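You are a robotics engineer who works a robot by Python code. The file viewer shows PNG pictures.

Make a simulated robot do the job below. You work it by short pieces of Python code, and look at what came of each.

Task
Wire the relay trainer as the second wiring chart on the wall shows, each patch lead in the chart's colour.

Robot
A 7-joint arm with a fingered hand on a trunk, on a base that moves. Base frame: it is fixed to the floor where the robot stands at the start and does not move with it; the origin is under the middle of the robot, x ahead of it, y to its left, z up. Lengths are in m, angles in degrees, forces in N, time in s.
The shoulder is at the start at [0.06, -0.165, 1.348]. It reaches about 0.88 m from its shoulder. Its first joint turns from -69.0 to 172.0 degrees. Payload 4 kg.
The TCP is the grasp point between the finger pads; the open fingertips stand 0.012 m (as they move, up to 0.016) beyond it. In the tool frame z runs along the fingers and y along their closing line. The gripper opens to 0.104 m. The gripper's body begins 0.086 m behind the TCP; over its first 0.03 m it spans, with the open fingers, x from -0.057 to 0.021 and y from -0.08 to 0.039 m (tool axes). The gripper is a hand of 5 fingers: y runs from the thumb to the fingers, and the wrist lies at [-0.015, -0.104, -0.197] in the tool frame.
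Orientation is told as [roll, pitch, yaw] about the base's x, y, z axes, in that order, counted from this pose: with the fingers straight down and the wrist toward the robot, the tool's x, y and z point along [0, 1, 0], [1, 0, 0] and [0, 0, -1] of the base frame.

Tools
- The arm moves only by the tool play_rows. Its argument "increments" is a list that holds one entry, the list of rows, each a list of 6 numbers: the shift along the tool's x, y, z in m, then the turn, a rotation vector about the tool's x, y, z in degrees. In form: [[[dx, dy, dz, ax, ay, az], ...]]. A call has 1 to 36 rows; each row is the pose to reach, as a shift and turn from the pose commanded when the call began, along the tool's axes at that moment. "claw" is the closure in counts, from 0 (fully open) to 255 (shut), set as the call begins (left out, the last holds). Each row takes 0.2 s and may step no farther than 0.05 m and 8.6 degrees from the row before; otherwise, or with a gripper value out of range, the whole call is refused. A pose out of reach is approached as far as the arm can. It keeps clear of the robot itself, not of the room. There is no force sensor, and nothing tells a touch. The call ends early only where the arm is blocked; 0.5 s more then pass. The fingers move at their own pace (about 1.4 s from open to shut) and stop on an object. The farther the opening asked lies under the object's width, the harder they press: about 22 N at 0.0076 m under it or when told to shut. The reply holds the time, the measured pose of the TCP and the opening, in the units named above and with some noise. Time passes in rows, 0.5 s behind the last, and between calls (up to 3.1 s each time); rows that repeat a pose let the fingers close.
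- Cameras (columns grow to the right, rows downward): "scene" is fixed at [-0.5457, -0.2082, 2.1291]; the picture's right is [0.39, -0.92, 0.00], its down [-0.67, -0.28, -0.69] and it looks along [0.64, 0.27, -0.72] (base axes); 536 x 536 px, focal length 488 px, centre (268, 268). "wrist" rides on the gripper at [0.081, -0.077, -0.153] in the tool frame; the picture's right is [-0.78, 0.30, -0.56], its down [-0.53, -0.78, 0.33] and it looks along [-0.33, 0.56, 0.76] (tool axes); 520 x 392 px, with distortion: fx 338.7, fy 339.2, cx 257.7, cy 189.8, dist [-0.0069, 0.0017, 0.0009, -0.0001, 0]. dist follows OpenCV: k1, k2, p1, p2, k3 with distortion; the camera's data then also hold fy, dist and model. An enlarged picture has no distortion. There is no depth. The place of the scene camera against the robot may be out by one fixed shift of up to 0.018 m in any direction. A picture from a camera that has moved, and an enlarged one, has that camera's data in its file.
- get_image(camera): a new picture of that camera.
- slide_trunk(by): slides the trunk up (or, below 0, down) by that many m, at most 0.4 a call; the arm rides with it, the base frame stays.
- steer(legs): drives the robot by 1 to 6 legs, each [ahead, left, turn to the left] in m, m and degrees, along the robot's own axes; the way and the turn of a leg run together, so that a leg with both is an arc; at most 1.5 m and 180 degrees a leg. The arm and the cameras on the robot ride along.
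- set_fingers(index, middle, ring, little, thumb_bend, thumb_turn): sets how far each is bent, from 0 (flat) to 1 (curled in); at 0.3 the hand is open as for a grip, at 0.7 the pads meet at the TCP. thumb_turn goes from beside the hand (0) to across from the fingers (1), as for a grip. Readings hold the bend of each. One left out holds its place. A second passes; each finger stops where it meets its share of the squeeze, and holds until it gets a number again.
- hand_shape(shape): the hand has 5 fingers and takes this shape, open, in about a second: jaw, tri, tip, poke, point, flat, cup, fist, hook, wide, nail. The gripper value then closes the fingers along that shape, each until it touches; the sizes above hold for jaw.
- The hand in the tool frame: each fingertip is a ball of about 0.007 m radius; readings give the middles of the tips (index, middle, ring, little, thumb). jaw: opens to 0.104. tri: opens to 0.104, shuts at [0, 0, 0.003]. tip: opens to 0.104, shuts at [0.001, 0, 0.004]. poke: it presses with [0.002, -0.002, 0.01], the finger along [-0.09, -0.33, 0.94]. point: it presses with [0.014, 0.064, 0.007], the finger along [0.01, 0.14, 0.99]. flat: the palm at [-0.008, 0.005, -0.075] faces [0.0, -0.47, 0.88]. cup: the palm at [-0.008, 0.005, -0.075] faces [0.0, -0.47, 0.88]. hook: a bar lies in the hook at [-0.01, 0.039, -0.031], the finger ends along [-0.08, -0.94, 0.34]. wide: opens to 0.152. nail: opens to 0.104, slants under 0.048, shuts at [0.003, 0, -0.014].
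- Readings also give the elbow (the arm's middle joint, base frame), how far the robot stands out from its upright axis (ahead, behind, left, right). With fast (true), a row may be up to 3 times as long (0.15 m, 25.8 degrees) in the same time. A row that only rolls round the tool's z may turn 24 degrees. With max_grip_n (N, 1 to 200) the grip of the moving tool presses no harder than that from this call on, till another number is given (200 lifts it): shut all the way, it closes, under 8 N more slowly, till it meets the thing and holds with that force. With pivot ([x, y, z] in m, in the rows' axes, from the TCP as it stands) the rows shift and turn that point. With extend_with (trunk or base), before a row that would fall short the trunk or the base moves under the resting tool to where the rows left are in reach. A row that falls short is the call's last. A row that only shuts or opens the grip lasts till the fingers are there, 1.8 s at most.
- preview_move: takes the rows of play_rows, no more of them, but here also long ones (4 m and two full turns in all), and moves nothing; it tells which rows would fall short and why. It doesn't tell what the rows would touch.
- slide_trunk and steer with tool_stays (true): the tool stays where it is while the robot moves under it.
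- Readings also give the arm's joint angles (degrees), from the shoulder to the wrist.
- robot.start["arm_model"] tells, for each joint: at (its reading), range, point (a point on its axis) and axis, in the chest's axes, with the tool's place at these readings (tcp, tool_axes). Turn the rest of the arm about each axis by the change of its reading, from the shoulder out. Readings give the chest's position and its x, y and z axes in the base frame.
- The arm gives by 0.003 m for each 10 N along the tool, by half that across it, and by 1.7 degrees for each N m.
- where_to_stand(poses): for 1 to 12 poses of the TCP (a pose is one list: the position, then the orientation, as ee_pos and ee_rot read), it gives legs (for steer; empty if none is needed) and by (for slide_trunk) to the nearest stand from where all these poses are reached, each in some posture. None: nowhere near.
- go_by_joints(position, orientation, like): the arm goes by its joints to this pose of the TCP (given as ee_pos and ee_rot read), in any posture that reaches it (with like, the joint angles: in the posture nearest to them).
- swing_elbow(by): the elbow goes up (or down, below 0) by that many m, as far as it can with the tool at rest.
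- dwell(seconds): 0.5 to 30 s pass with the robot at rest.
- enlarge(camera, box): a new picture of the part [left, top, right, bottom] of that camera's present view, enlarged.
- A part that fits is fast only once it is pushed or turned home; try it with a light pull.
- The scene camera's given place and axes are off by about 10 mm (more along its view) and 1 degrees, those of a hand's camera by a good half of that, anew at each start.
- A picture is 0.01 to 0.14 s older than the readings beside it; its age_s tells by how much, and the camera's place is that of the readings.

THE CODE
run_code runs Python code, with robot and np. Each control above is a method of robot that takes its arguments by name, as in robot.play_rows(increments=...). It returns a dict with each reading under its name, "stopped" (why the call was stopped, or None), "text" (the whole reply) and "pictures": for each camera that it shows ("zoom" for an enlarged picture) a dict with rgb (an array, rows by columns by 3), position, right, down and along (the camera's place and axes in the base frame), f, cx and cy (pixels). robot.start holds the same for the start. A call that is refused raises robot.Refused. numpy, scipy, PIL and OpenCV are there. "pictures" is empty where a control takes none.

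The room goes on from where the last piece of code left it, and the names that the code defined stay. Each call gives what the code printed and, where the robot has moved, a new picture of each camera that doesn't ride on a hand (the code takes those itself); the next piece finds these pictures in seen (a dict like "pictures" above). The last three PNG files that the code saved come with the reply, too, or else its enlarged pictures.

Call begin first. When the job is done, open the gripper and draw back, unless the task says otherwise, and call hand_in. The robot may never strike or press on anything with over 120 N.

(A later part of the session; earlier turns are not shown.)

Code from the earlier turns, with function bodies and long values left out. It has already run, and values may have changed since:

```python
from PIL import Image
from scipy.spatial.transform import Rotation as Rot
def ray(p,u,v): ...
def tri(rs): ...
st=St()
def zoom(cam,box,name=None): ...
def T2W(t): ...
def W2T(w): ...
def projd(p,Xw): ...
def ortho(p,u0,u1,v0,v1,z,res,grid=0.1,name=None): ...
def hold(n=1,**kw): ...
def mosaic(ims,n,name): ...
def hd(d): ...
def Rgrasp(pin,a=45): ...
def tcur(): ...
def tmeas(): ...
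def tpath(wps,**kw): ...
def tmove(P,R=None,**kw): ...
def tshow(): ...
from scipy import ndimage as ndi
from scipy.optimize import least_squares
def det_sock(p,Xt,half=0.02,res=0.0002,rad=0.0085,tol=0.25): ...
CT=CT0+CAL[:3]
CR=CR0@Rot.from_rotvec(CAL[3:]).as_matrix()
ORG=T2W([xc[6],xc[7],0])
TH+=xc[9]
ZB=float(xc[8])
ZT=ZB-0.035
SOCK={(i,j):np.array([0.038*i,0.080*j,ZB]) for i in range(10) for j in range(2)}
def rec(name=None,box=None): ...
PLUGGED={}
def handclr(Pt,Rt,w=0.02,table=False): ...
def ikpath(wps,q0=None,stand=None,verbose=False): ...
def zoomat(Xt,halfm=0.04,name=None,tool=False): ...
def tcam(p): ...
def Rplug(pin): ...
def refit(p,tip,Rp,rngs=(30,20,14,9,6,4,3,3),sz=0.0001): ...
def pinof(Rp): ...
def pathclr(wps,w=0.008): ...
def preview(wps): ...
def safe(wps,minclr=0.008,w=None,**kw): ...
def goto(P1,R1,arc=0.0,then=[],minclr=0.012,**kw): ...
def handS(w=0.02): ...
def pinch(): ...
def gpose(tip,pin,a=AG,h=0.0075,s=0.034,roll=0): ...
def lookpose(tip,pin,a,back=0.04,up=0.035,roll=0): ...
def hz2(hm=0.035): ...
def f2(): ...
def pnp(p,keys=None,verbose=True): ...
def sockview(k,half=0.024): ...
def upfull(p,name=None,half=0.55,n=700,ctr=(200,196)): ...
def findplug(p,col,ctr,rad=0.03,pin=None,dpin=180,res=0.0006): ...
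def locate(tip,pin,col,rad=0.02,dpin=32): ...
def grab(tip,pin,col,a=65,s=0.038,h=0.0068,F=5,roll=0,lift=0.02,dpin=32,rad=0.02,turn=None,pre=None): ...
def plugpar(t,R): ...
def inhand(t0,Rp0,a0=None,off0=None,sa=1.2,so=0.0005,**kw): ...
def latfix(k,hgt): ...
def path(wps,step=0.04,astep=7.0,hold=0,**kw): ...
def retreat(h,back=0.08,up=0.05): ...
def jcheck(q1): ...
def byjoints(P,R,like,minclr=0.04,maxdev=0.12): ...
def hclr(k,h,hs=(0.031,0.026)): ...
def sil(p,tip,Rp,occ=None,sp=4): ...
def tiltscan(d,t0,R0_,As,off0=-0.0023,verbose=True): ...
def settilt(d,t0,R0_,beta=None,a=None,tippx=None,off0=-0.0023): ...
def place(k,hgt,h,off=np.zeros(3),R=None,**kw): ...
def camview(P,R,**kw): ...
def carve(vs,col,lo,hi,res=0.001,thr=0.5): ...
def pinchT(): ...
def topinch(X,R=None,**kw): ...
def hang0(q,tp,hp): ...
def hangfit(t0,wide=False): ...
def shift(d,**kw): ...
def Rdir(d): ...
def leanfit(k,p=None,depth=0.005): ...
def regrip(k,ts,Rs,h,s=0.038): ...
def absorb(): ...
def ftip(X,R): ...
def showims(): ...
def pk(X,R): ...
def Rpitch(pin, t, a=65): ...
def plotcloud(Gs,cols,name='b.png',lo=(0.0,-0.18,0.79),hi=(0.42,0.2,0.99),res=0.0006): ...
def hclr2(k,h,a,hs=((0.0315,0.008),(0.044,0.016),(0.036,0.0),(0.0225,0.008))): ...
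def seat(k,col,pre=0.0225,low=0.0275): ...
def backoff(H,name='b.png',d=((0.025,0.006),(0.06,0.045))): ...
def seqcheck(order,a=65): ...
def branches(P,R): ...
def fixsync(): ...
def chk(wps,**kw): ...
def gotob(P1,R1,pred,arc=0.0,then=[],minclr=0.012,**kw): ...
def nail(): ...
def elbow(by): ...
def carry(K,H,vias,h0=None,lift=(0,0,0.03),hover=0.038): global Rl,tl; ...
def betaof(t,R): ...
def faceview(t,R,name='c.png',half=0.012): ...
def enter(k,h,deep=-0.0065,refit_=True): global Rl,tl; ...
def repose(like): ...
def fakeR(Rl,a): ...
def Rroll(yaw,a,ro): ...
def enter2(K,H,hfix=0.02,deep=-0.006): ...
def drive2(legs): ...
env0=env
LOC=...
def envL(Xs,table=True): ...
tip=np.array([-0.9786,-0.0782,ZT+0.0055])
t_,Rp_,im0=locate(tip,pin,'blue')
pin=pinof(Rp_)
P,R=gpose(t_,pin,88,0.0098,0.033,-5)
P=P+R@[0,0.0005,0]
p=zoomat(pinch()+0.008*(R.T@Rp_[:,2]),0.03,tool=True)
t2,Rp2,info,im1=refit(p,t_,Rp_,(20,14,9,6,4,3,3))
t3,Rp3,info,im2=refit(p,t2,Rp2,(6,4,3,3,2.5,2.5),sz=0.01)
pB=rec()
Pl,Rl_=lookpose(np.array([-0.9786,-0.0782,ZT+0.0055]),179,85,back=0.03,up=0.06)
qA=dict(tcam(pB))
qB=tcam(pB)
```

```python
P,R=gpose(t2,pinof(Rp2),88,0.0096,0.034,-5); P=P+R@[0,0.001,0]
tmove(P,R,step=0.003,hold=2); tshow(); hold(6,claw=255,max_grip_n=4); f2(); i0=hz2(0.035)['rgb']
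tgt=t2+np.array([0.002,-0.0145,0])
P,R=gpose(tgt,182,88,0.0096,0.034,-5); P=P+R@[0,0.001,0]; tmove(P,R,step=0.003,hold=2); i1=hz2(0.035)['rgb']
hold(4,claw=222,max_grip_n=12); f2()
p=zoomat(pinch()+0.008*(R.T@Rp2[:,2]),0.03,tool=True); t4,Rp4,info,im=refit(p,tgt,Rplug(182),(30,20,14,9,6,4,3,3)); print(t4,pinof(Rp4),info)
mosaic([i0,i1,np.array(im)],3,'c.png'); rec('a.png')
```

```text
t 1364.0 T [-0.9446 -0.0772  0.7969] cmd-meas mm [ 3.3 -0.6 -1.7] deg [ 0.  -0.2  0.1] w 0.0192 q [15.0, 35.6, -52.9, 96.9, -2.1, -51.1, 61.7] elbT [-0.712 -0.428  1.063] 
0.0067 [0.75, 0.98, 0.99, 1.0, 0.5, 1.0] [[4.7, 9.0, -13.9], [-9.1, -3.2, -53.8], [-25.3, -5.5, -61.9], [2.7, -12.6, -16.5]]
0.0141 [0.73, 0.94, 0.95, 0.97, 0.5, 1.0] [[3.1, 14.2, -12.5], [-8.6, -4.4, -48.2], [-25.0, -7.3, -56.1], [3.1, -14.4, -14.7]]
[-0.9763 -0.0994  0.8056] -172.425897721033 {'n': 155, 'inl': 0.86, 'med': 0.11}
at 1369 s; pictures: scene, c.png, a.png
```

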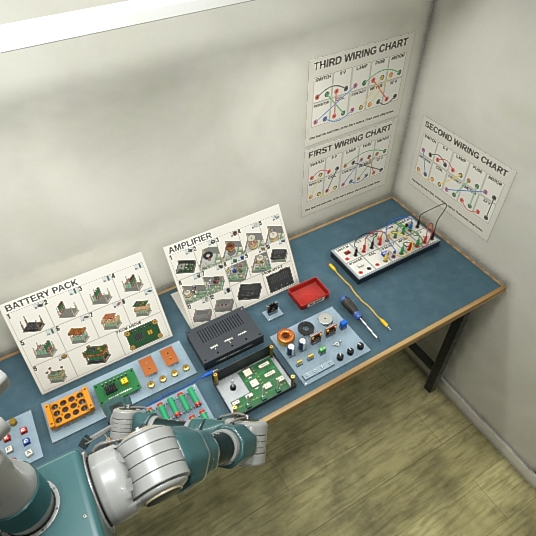

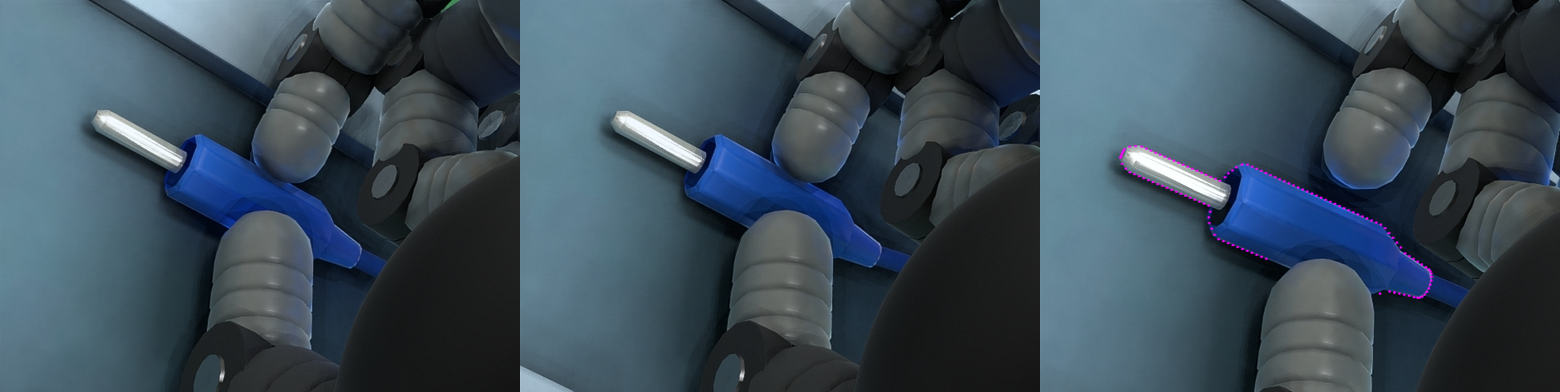

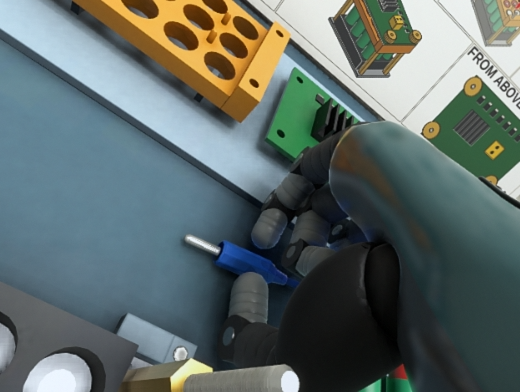

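```python
A=82; P,R=gpose(t4,pinof(Rp4),A,0.0068,0.036); P=P+R@[0,0.0005,0]; print(handclr(P,R,0.014).min(),np.sort(handclr(P,R,0.014))[:4])
tmove(P,R,step=0.003,astep=2,hold=2); tshow(); hold(6,claw=255,max_grip_n=17); f2()
tl,Rl=R.T@(t4+[0,0,0.001]-P),R.T@Rp4
tmove(P+[0.002,0,0.02],R,step=0.006,hold=1); st.last=robot.set_fingers(little=1.0); st.a0=A
tl,Rl,im=inhand(tl,Rl); Image.fromarray(np.array(im)).save('c.png'); rec('a.png'); f2()
```

```text
0.000906529167986234 [0.0009 0.0027 0.0041 0.0055]
t 1370.7 T [-0.9426 -0.0934  0.7948] cmd-meas mm [ 2.6 -0.6 -2.7] deg [-0.2  0.1  0.3] w 0.0141 q [18.2, 41.3, -56.3, 96.6, 14.4, -42.8, 53.4] elbT [-0.686 -0.421  1.088] 
0.0061 [0.75, 1.0, 1.0, 1.0, 0.5, 1.0] [[3.5, 9.9, -13.8], [-9.4, -3.4, -58.3], [-25.8, -6.3, -64.0], [3.2, -10.8, -15.7]]
inhand a 81.3 s,off,y [35.2 -2.2 -1. ] dy -0.054 gap 20.8 sc 0.85 {'n': 156, 'inl': 0.83, 'med': 0.27}
0.0046 [0.75, 1.0, 1.0, 1.0, 0.5, 1.0] [[3.5, 9.9, -13.8], [-9.1, -1.6, -59.4], [-24.8, -4.0, -65.2], [3.2, -10.8, -15.7]]
at 1375 s; pictures: scene, c.png, a.png
```

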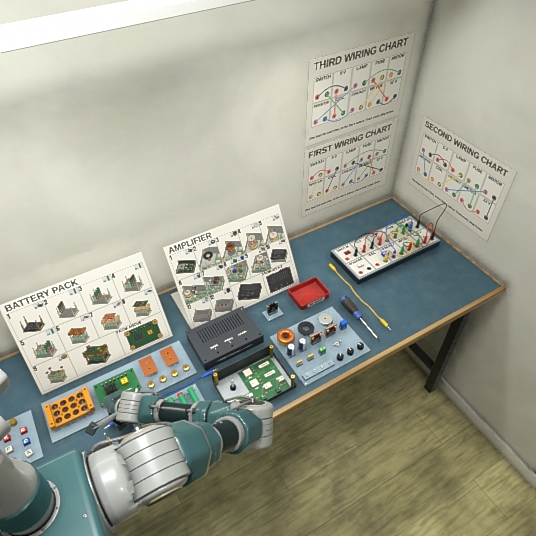

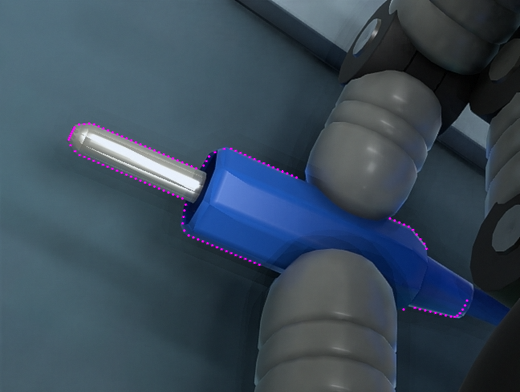

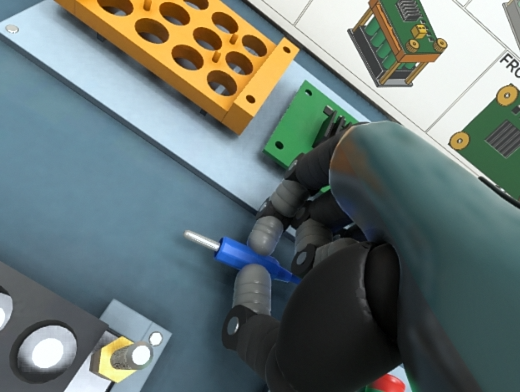

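```python
wps=[pk((-0.925,-0.085,0.87),Rpitch(184,0,82)),pk((-0.885,-0.08,0.94),Rpitch(183,18,82)),pk((-0.83,-0.08,0.995),Rpitch(183,40,82)),pk((-0.765,-0.08,1.035),Rpitch(185,60,82)),pk((-0.735,-0.082,1.09),Rpitch(190,72,82)),pk((-0.735,-0.085,1.17),Rpitch(195,75,82))]
print(preview(wps),pathclr(wps),ikpath(wps))
if 'every' in preview(wps):
    print(safe(wps[:4],step=0.012,astep=4,hold=1,minclr=0.003)); tshow(); i0=upfull(rec(),n=520)['rgb']; z0=zoom('scene',[130,310,270,450])['rgb'][:520,:520]
    print(safe(wps[4:],step=0.01,astep=4,hold=4)); tshow(); i1=upfull(rec(),n=520)['rgb']; z1=zoom('scene',[130,290,270,430])['rgb'][:520,:520]
    mosaic([i0,z0,i1,z1],2,'c.png'); f2()
```

```text
every row is in reach 0.030873062343856783 ('ok', array([ 44.,  66., -55., 134.,  -1., -98.,  11.]), 10, np.float64(0.033))
True
t 1380.0 T [-0.7555 -0.0801  1.031 ] cmd-meas mm [ 3.4  1.2 -1.8] deg [0.1 0.2 0.1] w 0.0046 q [39.5, 54.8, -64.5, 122.3, -2.5, -99.3, 31.1] elbT [-0.629 -0.373  1.179] 
True
t 1384.5 T [-0.7252 -0.0836  1.1691] cmd-meas mm [ 3.8  2.2 -1.4] deg [-0.3  0.   0.1] w 0.0046 q [49.6, 65.4, -61.9, 135.3, -0.6, -100.3, 12.9] elbT [-0.594 -0.39   1.24 ] 
0.0046 [0.75, 1.0, 1.0, 1.0, 0.5, 1.0] [[3.5, 9.9, -13.8], [-9.1, -1.6, -59.4], [-25.1, -4.7, -65.9], [3.2, -10.8, -15.7]]
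at 1385 s; pictures: scene, c.png
```

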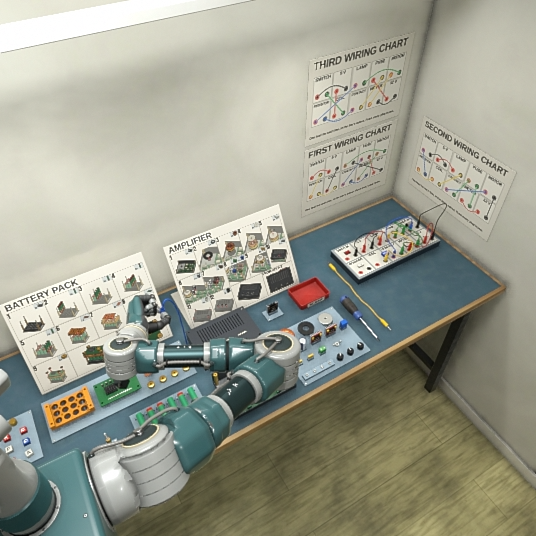

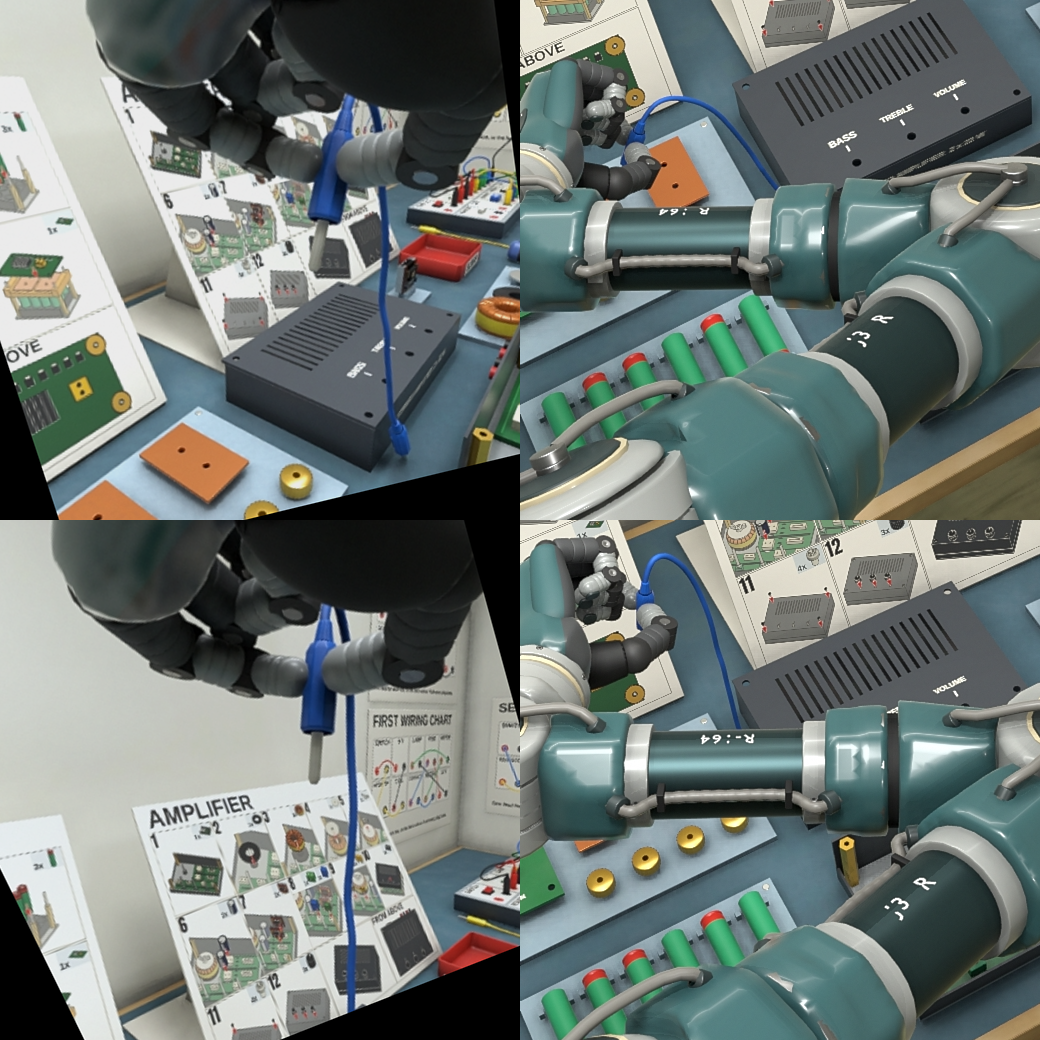

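```python
r=drive2([[0,-0.38,0]]); tshow(); f2(); z0=zoom('scene',[60,330,260,530])['rgb']
r=drive2([[0,-0.38,0]]); tshow(); f2(); hold(5); z1=zoom('scene',[290,170,460,340])['rgb']; mosaic([z0,z1],2,'c.png')
env=env0
p=rec(); upfull(p,'a.png')
```

```text
None [-0.2036, -0.0868, 52.2] [-0.678 -0.574 88.215  1.337]
t 1387.5 T [-0.3418 -0.0937  1.1681] cmd-meas mm [ 1.9  2.5 -0.3] deg [0. 0. 0.] w 0.0046 q [49.7, 65.1, -62.0, 135.3, -0.7, -100.6, 12.7] elbT [-0.214 -0.401  1.238] 
0.0046 [0.75, 1.0, 1.0, 1.0, 0.5, 1.0] [[3.5, 9.9, -13.8], [-9.1, -1.6, -59.4], [-25.1, -4.7, -65.9], [3.2, -10.8, -15.7]]
None [0.0997, -0.3153, 52.3] [-0.301 -0.584 88.315  1.338]
t 1390.9 T [ 0.0348 -0.1053  1.1696] cmd-meas mm [ 1.9  2.5 -0.3] deg [0. 0. 0.] w 0.0046 q [49.6, 65.2, -61.9, 135.3, -0.6, -100.4, 12.8] elbT [ 0.167 -0.412  1.241] 
0.0046 [0.75, 1.0, 1.0, 1.0, 0.5, 1.0] [[3.5, 9.9, -13.8], [-9.1, -1.6, -59.4], [-25.1, -4.7, -65.9], [3.2, -10.8, -15.7]]
at 1393 s; pictures: scene, c.png, a.png
```

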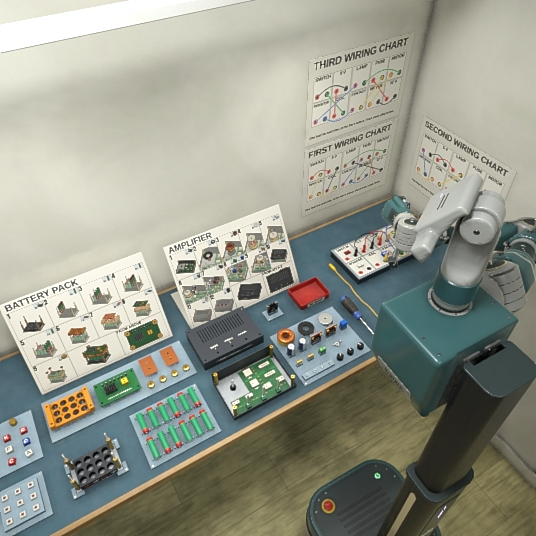

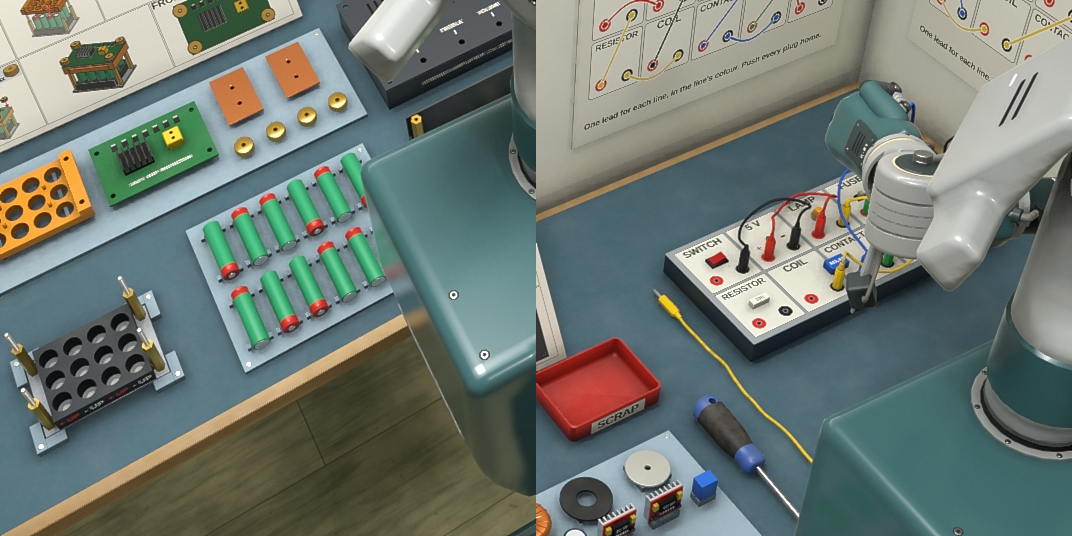

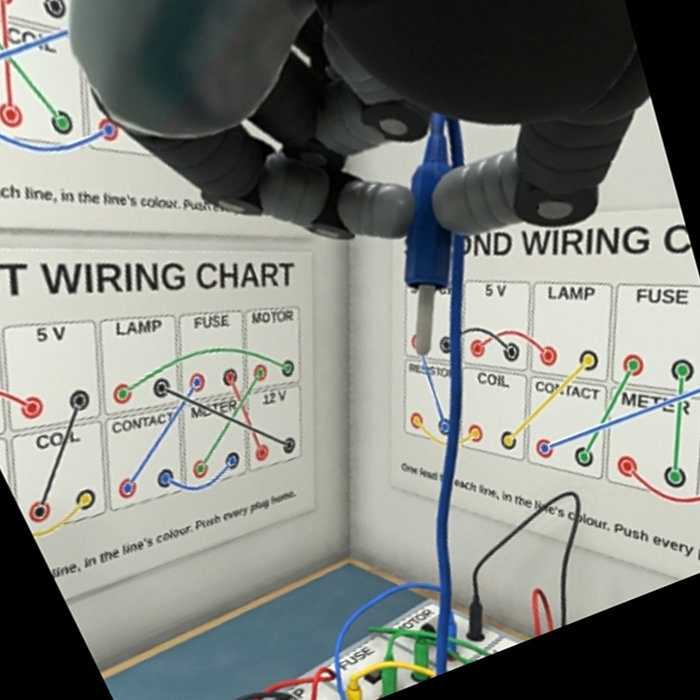

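```python
wps=[pk((0.12,-0.16,1.11),Rpitch(200,75,82)),pk((0.20,-0.20,1.07),Rpitch(200,72,82)),pk((0.20,-0.20,1.05),Rpitch(198,70,82)),pk((0.16,-0.185,1.01),Rpitch(190,60,82)),pk((0.105,-0.165,0.95),Rpitch(182,40,82)),pk((0.055,-0.15,0.88),Rpitch(176,15,82)),pk((0.03,-0.14,0.835),Rpitch(172,0,82))]
print(preview(wps),pathclr(wps),ikpath(wps))
if safe(wps,step=0.012,astep=4,hold=2):
    tshow(); p=rec('a.png'); ortho(p,-0.1,0.2,-0.2,0.12,ZB,0.0005,grid=0.02,name='b.png'); tl,Rl,im=inhand(tl,Rl)
```

```text
every row is in reach 0.06440374807530352 ('jump', array([ 0.1728, -0.1827,  1.0042]), array([ 17.7442,  89.3657, -59.1876, 123.3541,  -6.9165, -63.8797,  50.1653]))
t 1404.7 T [ 0.0307 -0.1416  0.8214] cmd-meas mm [ 0.8  1.4 -0.5] deg [ 0.1 -0.2  0.1] w 0.0045 q [25.9, 69.1, -70.2, 97.3, 15.8, -26.2, 78.9] elbT [ 0.178 -0.472  1.214] 
inhand a 81.0 s,off,y [35.6 -2.1 -1.3] dy -0.043 gap 20.8 sc 0.72 {'n': 161, 'inl': 0.73, 'med': 0.36}
at 1405 s; pictures: scene, a.png, b.png
```

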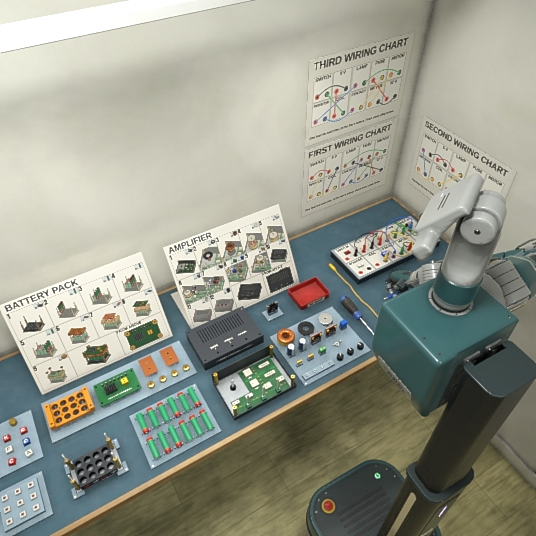

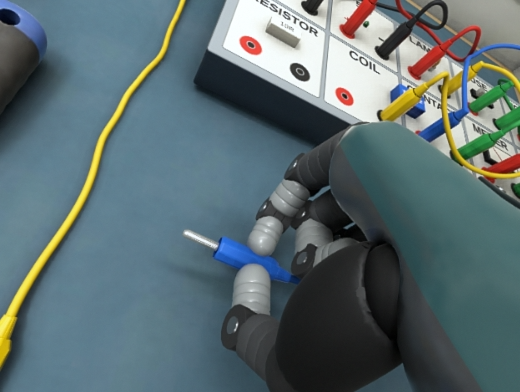

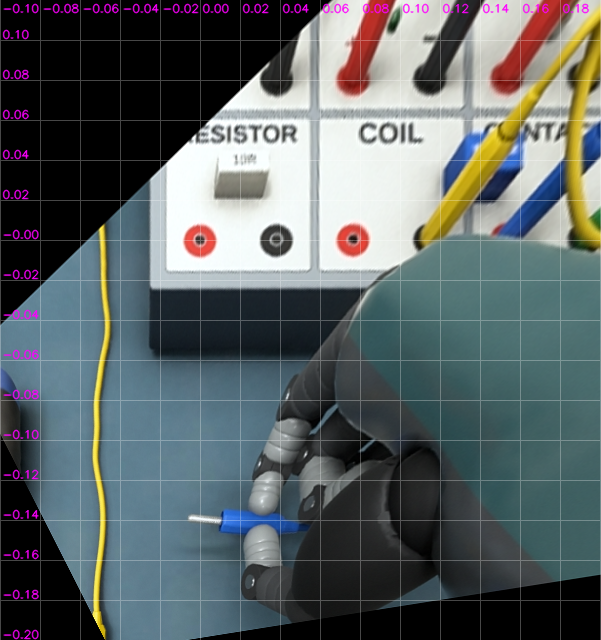

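```python
R=tcur()[1]; tpath([pk((0.03,-0.14,0.82),R),pk((0.03,-0.14,0.8092),R)],step=0.005,hold=1); hold(3,claw=200,max_grip_n=12)
tpath([pk((0.03,-0.14,0.85),R),pk((0.09,-0.17,0.93),R)],step=0.02,hold=1)
r=drive2([[0.085,0,0]]); tshow()
def relocal(ps):
    """shift/turn my belief of the hand's pose frame (ORG,TH) so that the free sockets agree"""
    global ORG,TH
    ob=[]
    for p in ps:
        for k,Xs in SOCK.items():
            if k in PLUGGED: continue
            d=det_sock(p,Xs,half=0.022,rad=0.0083,tol=0.2)
            if d is not None: ob.append((p,k,d[0])); print(k,np.round((d[1]-Xs)*1000,1),end=' ')
    print(); return ob
p=rec('a.png'); ob=relocal([p]); print(pnp(p)); ortho(p,-0.1,0.4,-0.29,0.12,ZT+0.0055,0.0006,grid=0.05,name='b.png')
```

```text
None [0.1535, -0.2485, 52.3] [-0.296 -0.499 88.315  1.336]
t 1412.6 T [ 0.0935 -0.0868  0.9155] cmd-meas mm [ 1.9  2.5 -0.3] deg [0. 0. 0.] w 0.024 q [29.2, 87.4, -70.1, 108.2, 32.6, -21.4, 68.7] elbT [ 0.204 -0.434  1.309] 
(0, 0) [ 0.9 -0.5  0. ] (0, 1) [ 1.  -0.7  0. ] (1, 0) [ 0.8 -0.5  0. ] (2, 0) [ 0.9 -0.5  0. ] 
pnp [(0, 0), (0, 1), (1, 0), (2, 0)] d mm [-0.6  0.4  0.1] deg [0.05 0.09 0.09] res 0.03
(array([-0.0006,  0.0004,  0.0001]), array([[ 1.    , -0.0016,  0.0016],
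       [ 0.0016,  1.    , -0.0008],
       [-0.0016,  0.0008,  1.    ]]))
at 1413 s; pictures: scene, a.png, b.png
```

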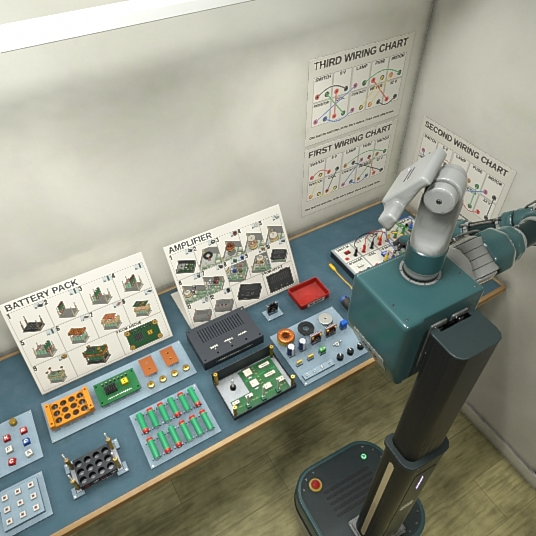

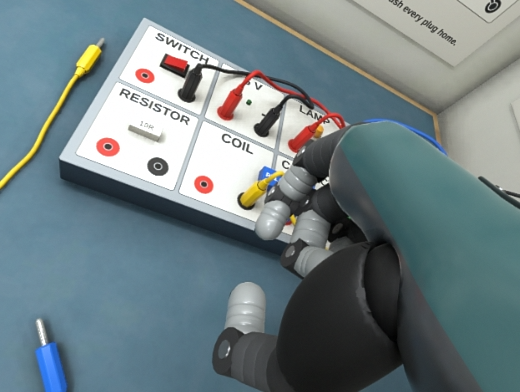

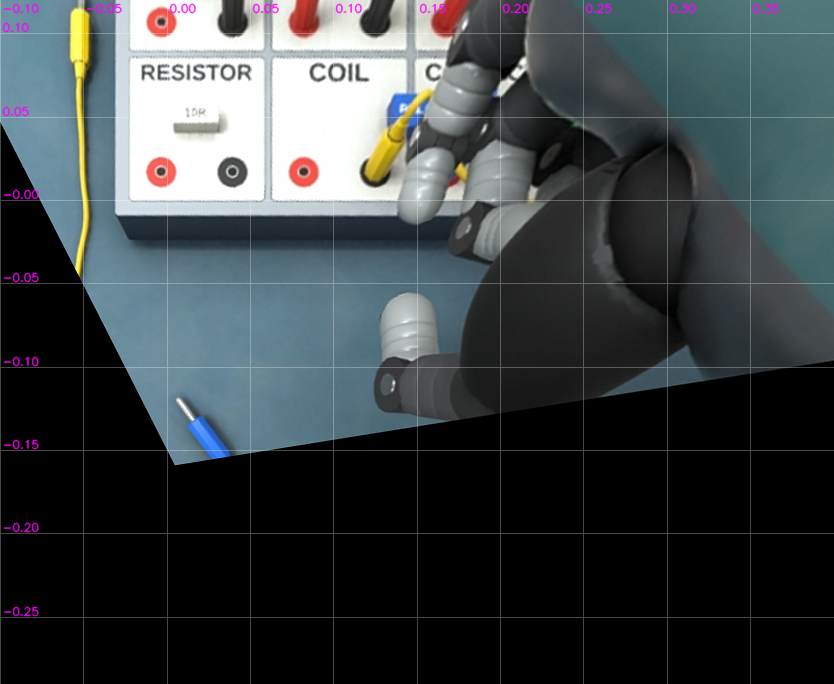

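```python
tip=np.array([0.006,-0.119,ZT+0.0055]); pin=130
ok=goto(np.array([0.16,-0.24,0.96]),Rgrasp(130,85),hold=2,step=0.03); p=rec('a.png'); ortho(p,-0.1,0.4,-0.32,0.0,ZT+0.0055,0.0006,grid=0.05,name='b.png'); tshow()
sc,tip,pin=findplug(p,'blue',tip-0.03*hd(pin),0.025,pin,30); print(sc,tip,pin)
P,R=lookpose(tip,pin,65,back=0.035,up=0.045); print(branches(P,R),handclr(P,R,0.022).min())
```

```text
t 1415.7 T [ 0.1582 -0.2435  0.9591] cmd-meas mm [1.8 3.5 0.9] deg [-0.3  0.   0.2] w 0.024 q [27.5, 108.5, -85.9, 130.6, 2.6, -46.1, 132.4] elbT [ 0.192 -0.497  1.417] 
0.057635445 [ 0.0309 -0.1469  0.8055] 160
[([-13, 85, -49, 100, 110, 15, 3], 43), ([-6, -1, 57, 100, -135, 79, 149], 21), ([-25, 18, 35, 100, 60, -57, -13], 40), ([-45, 72, -6, 100, -17, -4, 119], 21)] 0.09958608690465717
at 1416 s; pictures: scene, a.png, b.png
```

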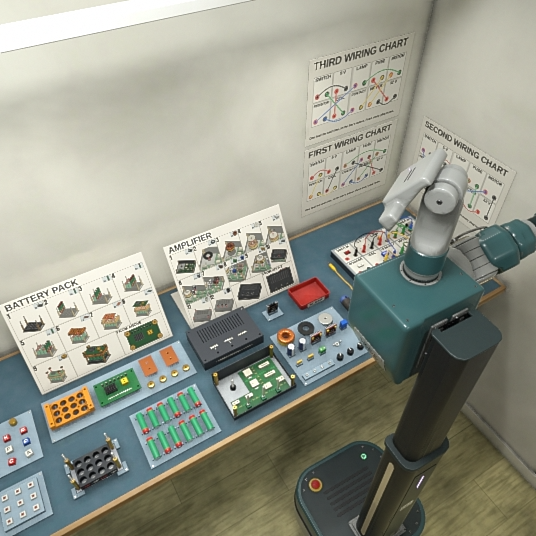

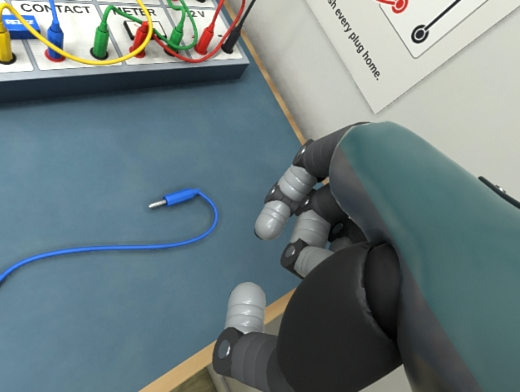

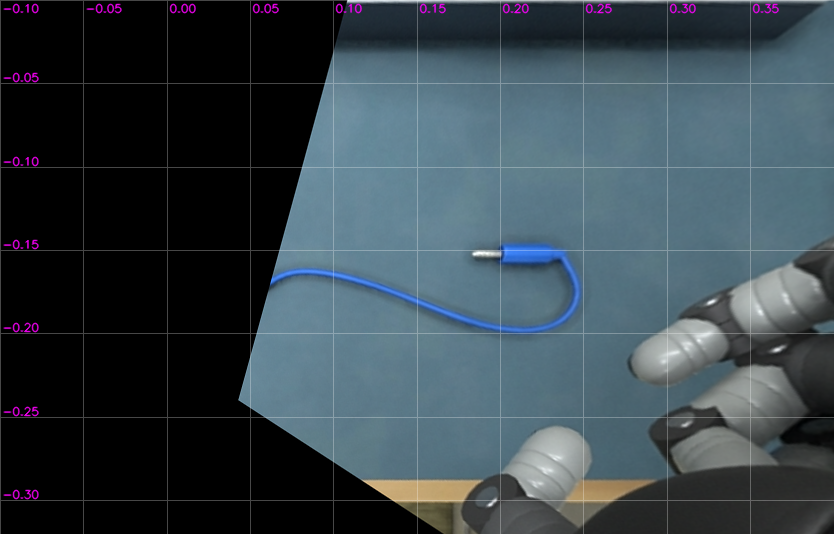

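```python
tip=np.array([0.183,-0.152,ZT+0.0055]); pin=180
P,R=lookpose(tip,pin,65,back=0.035,up=0.045); print(branches(P,R))
print(goto(np.array([0.2,-0.16,0.95]),Rgrasp(170,75),hold=1,step=0.03)); tshow()
if st.last['joint angles'][1]>80:
    try: repose([-20,60,-10,100,50,-40,40])
    except robot.Refused as e: print('refused',e)
ok=goto(P+[0,0,0.03],R,then=[(P,R)],hold=2,minclr=0.008,step=0.03); tshow(); p=rec('a.png'); print(pnp(p)[0])
if ok:
    st.a0=65; g=grab(tip,pin,'blue',F=15,h=0.0066); showims()
    if g: tl,Rl=g
```

```text
[([26, 76, -81, 53, 5, 45, 97], 50), ([16, 76, -66, 53, -3, 45, 101], 50), ([-11, 56, 8, 53, 113, -59, -54], 50), ([55, 32, 125, 53, -42, -92, -99], 21)]
True
t 1417.9 T [ 0.1979 -0.1613  0.9498] cmd-meas mm [2.1 1.3 0.2] deg [-0.  -0.1 -0.1] w 0.024 q [40.5, 102.1, -88.7, 99.6, -15.5, 9.6, 121.4] elbT [ 0.198 -0.486  1.378] 
[-48.  57.  37.  98.  87. -43.  -9.] 0.078 [ 0.1333 -0.1633  0.9335] [ 0.2009 -0.0128  0.967 ]
t 1422.0 T [ 0.198  -0.1614  0.9494] cmd-meas mm [2.  1.4 0.6] deg [-0.3 -0.1 -0.2] w 0.024 q [59.1, 103.6, -102.0, 100.5, 137.0, -12.5, -33.8] elbT [ 0.2   -0.509  1.355] 
 route None would fall short: row 3 (row 3: joint 1, 3 at its end (1 is at the shoulder); short by 0.031 m and 0.0 degrees
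 route [-19.8145  69.1962  -3.8307  60.7412 136.5695 -49.2732 -56.2748] would fall short: row 5, 6 (row 5: joint 1, 3 at its end (1 is at the shoulder); short by 0.005 m and 1.0 degr
t 1425.6 T [ 0.2463 -0.1516  0.8388] cmd-meas mm [ 2.1 -0.4 -0.6] deg [ 0.2 -0.1 -0.2] w 0.024 q [23.0, 78.9, -76.6, 57.1, 2.7, 43.0, 98.7] elbT [ 0.197 -0.417  1.249] 
pnp [(2, 0)] d mm [0.2 0.5 0.5] deg [ 0.07  0.07 -0.11] res 0.0
[0.0002 0.0005 0.0005]
look 0.99 [ 0.1835 -0.1546  0.8055] 179.5 moved 1.3 {'n': 163, 'inl': 0.92, 'med': 0.15}
near [ 0.1836 -0.1541  0.8056] 179.5 {'n': 167, 'inl': 0.95, 'med': 0.08}
inhand a 64.4 s,off,y [37.2 -2.1 -1.9] dy -0.084 gap 21.3 sc 0.79 {'n': 161, 'inl': 0.89, 'med': 0.29}
at 1433 s; pictures: scene, a.png, c.png
```

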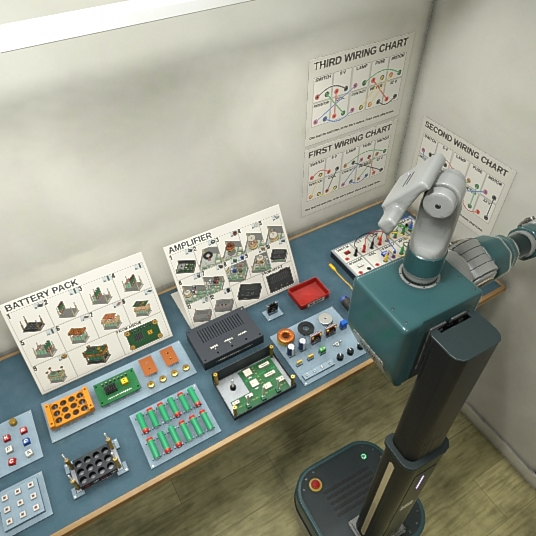

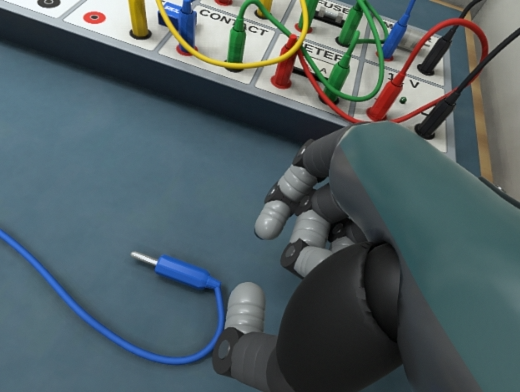

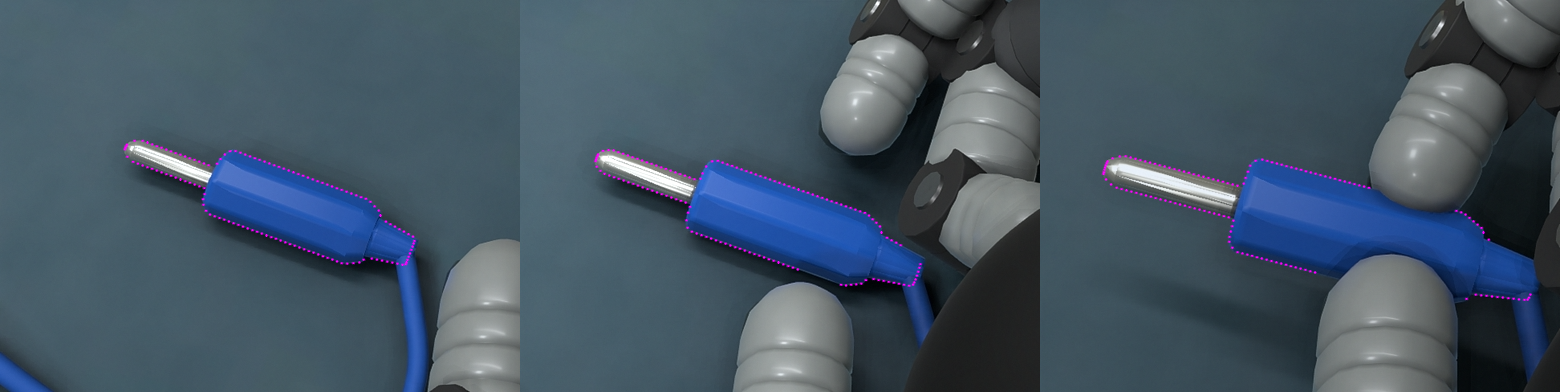

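```python
K=(0,1); H=48
carry(K,H,[(0.13,-0.11,0.875),(0.06,-0.06,0.882),(0.01,0.0,0.88),(0.0,0.05,0.876)],h0=35,lift=(0,0,0.04),hover=0.034); print(betaof(tl,Rl)); faceview(tl,Rl,'a.png')
```

```text
[(38, [4.8, 15.0, 9.0]), (43, [15.7, 19.6, 18.7]), (48, [14.8, 17.7, 16.9]), (53, [12.6, 15.8, 15.1]), (58, [10.3, 13.6, 12.8])]
t 1438.3 T [ 0.136  -0.1032  0.9096] cmd-meas mm [ 2.5  1.7 -0.3] deg [-0.1 -0.2 -0.1] w 0.0058 q [13.3, 80.1, -76.4, 110.9, 124.7, 60.2, -112.2] elbT [ 0.196 -0.434  1.252] 
inhand a 65.0 s,off,y [37.3 -2.4 -1.7] dy -0.08 gap 19.4 sc 0.79 {'n': 158, 'inl': 0.75, 'med': 0.26}
t 1442.7 T [0.0036 0.089  0.904 ] cmd-meas mm [ 2.7  0.9 -0.4] deg [ 0.2 -0.3 -0.1] w 0.0058 q [31.8, 55.5, -71.8, 94.2, 137.7, 39.9, -137.4] elbT [ 0.138 -0.336  1.154] 
pnp [(0, 1)] d mm [-2.1  0.7  0.1] deg [ 0.04  0.11 -0.02] res 0.01
inhand a 64.7 s,off,y [37.3 -2.4 -1.7] dy -0.08 gap 19.4 sc 0.83 {'n': 159, 'inl': 0.91, 'med': 0.38}
[14.8 17.7 16.9]
-3.2411573392267354
at 1443 s; pictures: scene, b.png, c.png, a.png
```

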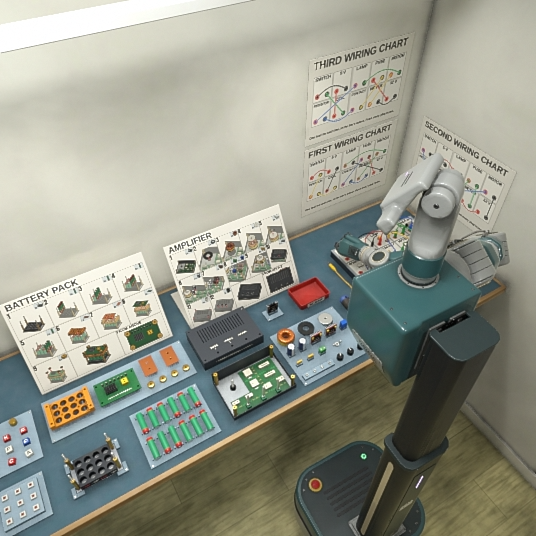

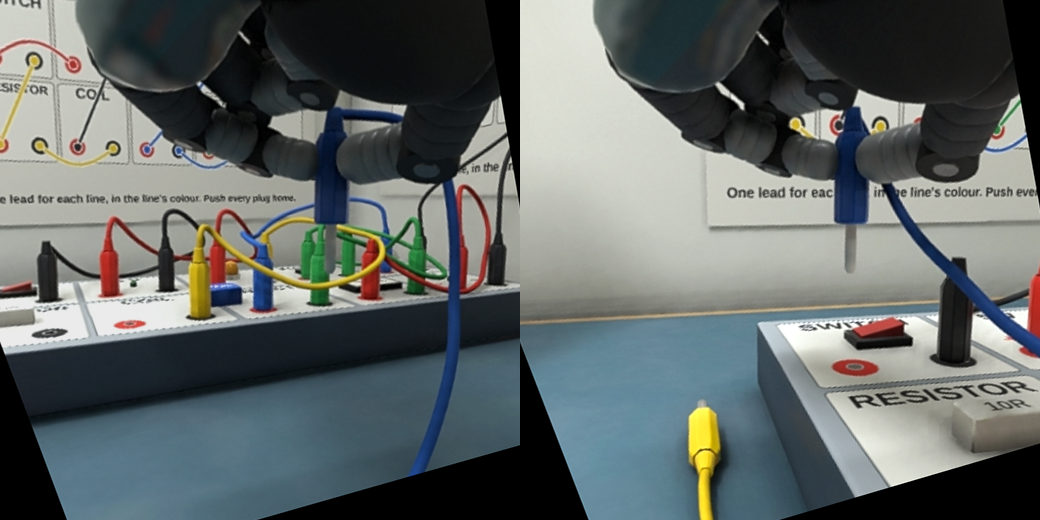

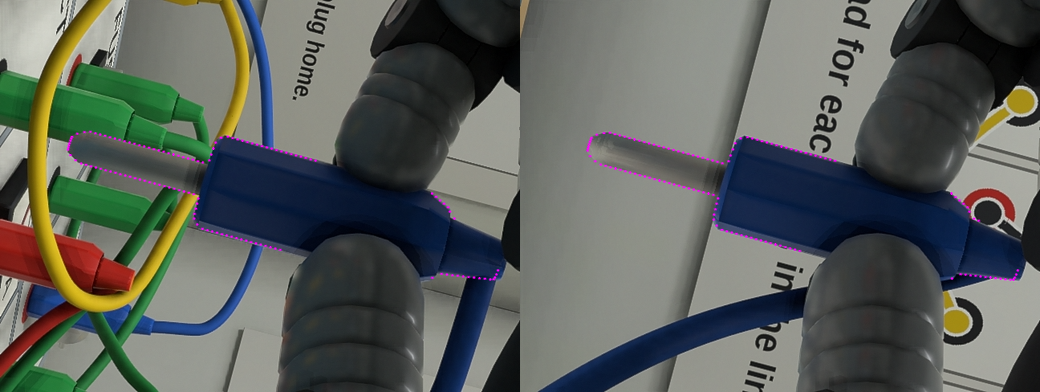

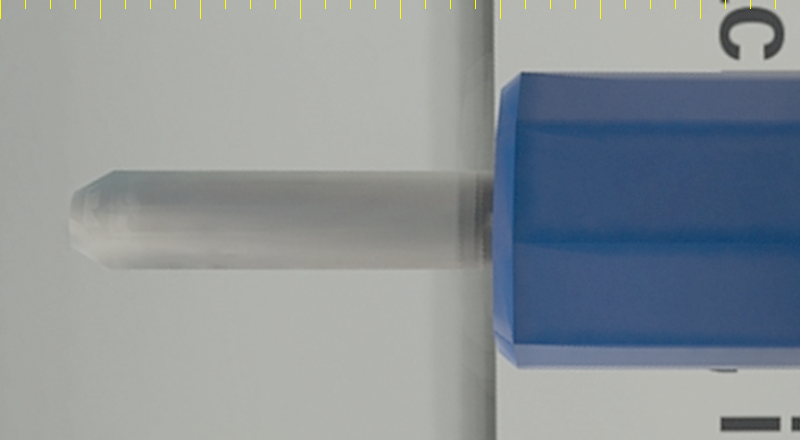

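```python
place(K,0.016,H,step=0.006,hold=2); p=rec(); print(pnp(p)[0]); upfull(p,'a.png'); tshow()
ms=[]
for _ in range(4): hold(1); ms.append((tcur()[0]-tmeas()[0])*1000)
print(np.mean(ms,0))
```

```text
pnp [(0, 1)] d mm [-1.9  0.6  0.2] deg [ 0.03  0.08 -0.02] res 0.01
[-0.0019  0.0006  0.0002]
t 1443.9 T [0.0042 0.0873 0.8857] cmd-meas mm [ 4.2  1.9 -0.2] deg [-0.1 -0.2 -0.1] w 0.0058 q [30.5, 53.9, -71.6, 90.9, 134.0, 39.0, -134.2] elbT [ 0.131 -0.339  1.142] 
[ 4.2702  1.85   -0.3576]
at 1445 s; pictures: scene, a.png
```

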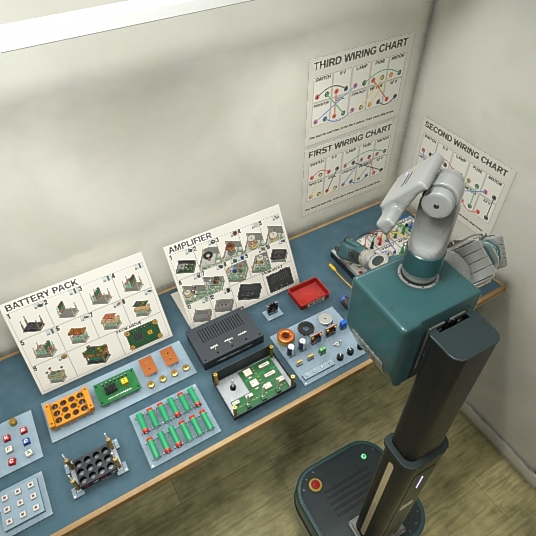

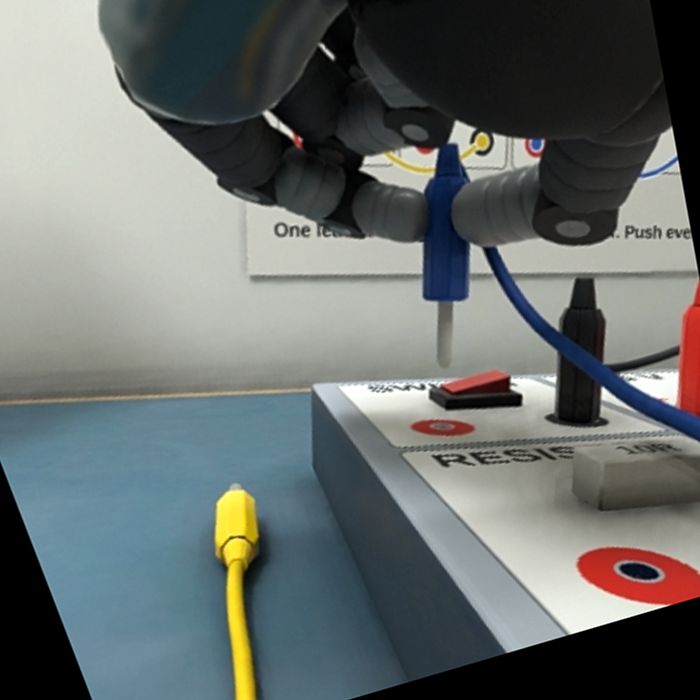

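```python
def hole_px(p,k,half=0.007,res=0.0001):
    X=SOCK[k]; im=ortho(p,X[0]-half,X[0]+half,X[1]-half,X[1]+half,X[2],res,grid=0).astype(float)
    m=(im[...,0]-im[...,1]<25)&(im.sum(2)>0); m=ndi.binary_opening(m,iterations=4); lab,n=ndi.label(m)
    c=[(abs((lab==i).sum()*res*res-np.pi*0.0032**2),i) for i in range(1,n+1)]; i=min(c)[1]; ys,xs=np.nonzero(lab==i)
    Xn=np.array([X[0]-half+xs.mean()*res,X[1]+half-ys.mean()*res,X[2]]); print('hole',k,np.round((Xn-X)*1000,2),'r',round(np.sqrt(len(xs)/np.pi)*res*1000,2))
    return projd(p,T2W([Xn]))[0]
def pnp2(p,extra):
    ob=[(k,d[0]) for k in SOCK if k not in PLUGGED and k not in extra for d in [det_sock(p,SOCK[k],half=0.016,rad=0.0083,tol=0.2)] if d is not None]+list(extra.items())
    Pc=W2T(p['Pc']); q0=tcam(p); Xs=np.array([SOCK[k] for k,_ in ob]); px=np.array([x for _,x in ob])
    def cam(x):
        q=dict(q0); D=Rot.from_rotvec(x[3:]).as_matrix(); q['position']=Pc+x[:3]+D@(q0['position']-Pc)
        for k in('right','down','along'): q[k]=D@q0[k]
        return q
    s=least_squares(lambda x:np.r_[((projd(cam(x),Xs)-px)/0.25).ravel(),x[:3]/0.0025,x[3:]/0.004],np.zeros(6),x_scale=0.001); x=s.x
    print('pnp2',[k for k,_ in ob],np.round(x[:3]*1000,1),np.round(np.degrees(x[3:]),2)); return x[:3],Rot.from_rotvec(x[3:]).as_matrix()
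p=rec(); st.dP,st.dR=pnp2(p,{(0,0):hole_px(p,(0,0))})
place(K,0.007,H,step=0.005,hold=2); latfix(K,0.007); print(st.dP)
place(K,0.002,H,step=0.003,hold=2); ims=[sockview(K)[0]['rgb']]
place(K,-0.002,H,step=0.002,hold=2); ims.append(sockview(K)[0]['rgb']); tshow()
place(K,-0.006,H,step=0.002,hold=2); ims.append(sockview(K)[0]['rgb']); tshow(); mosaic([i[40:470,80:440] for i in ims],3,'c.png')
```

```text
hole (0, 0) [ 1.93 -0.72  0.  ] r 2.82
pnp2 [(0, 1), (0, 0)] [-2.3 -0.   0.6] [ 0.13  0.02 -0.07]
latfix mm [-0.32 -0.12 -1.13]
[-0.0026 -0.0001 -0.0006]
t 1447.8 T [0.0049 0.0883 0.867 ] cmd-meas mm [4.  1.8 1.1] deg [-0.2 -0.1 -0. ] w 0.0058 q [30.6, 52.0, -73.1, 87.3, 130.6, 38.7, -130.5] elbT [ 0.124 -0.332  1.138] 
t 1448.7 T [0.0046 0.0889 0.8658] cmd-meas mm [ 4.3  1.1 -1.7] deg [-0.2 -0.1 -0. ] w 0.0058 q [30.4, 51.7, -73.0, 86.6, 130.0, 38.6, -129.9] elbT [ 0.123 -0.33   1.136]
at 1449 s; pictures: scene, c.png
```

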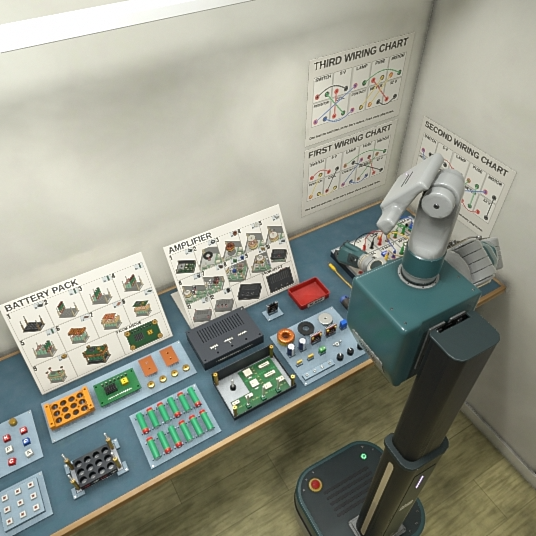

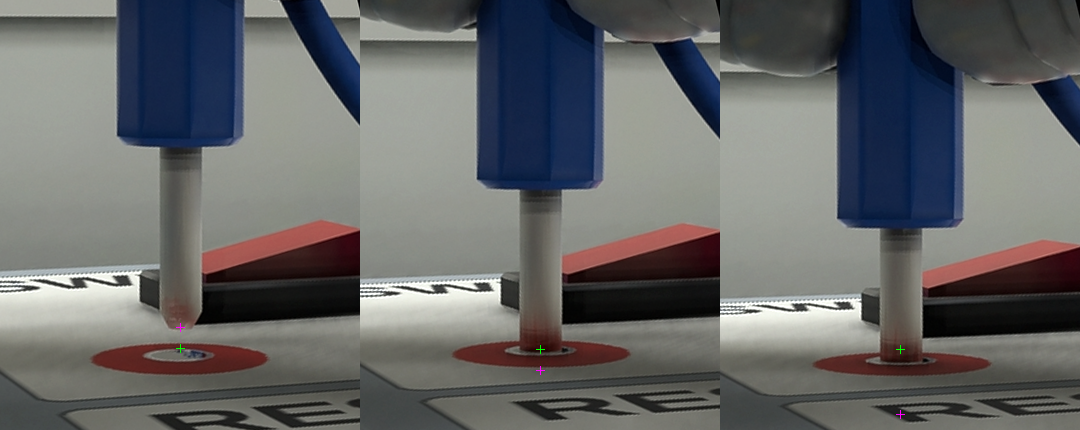

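```python
import inspect
ims=seat(K,'blue',pre=0.024); mosaic(ims,4,'c.png'); backoff(H,d=((0.022,0.014),(0.06,0.065)))
```

```text
0.0 [0.76, 0.97, 0.99, 1.0, 0.5, 1.0] [[3.7, 2.7, -12.9], [-7.8, -3.8, -52.9], [-25.1, -6.9, -60.9], [3.2, -7.5, -15.5]]
t 1459.0 T [0.0064 0.0903 0.8687] cmd-meas mm [ 3.3  0.2 -8.3] deg [-0.4 -0.3  0.1] w 0.0 q [30.6, 51.8, -72.7, 86.5, 130.2, 38.1, -129.9] elbT [ 0.125 -0.335  1.137]
at 1465 s; pictures: scene, c.png, b.png
```

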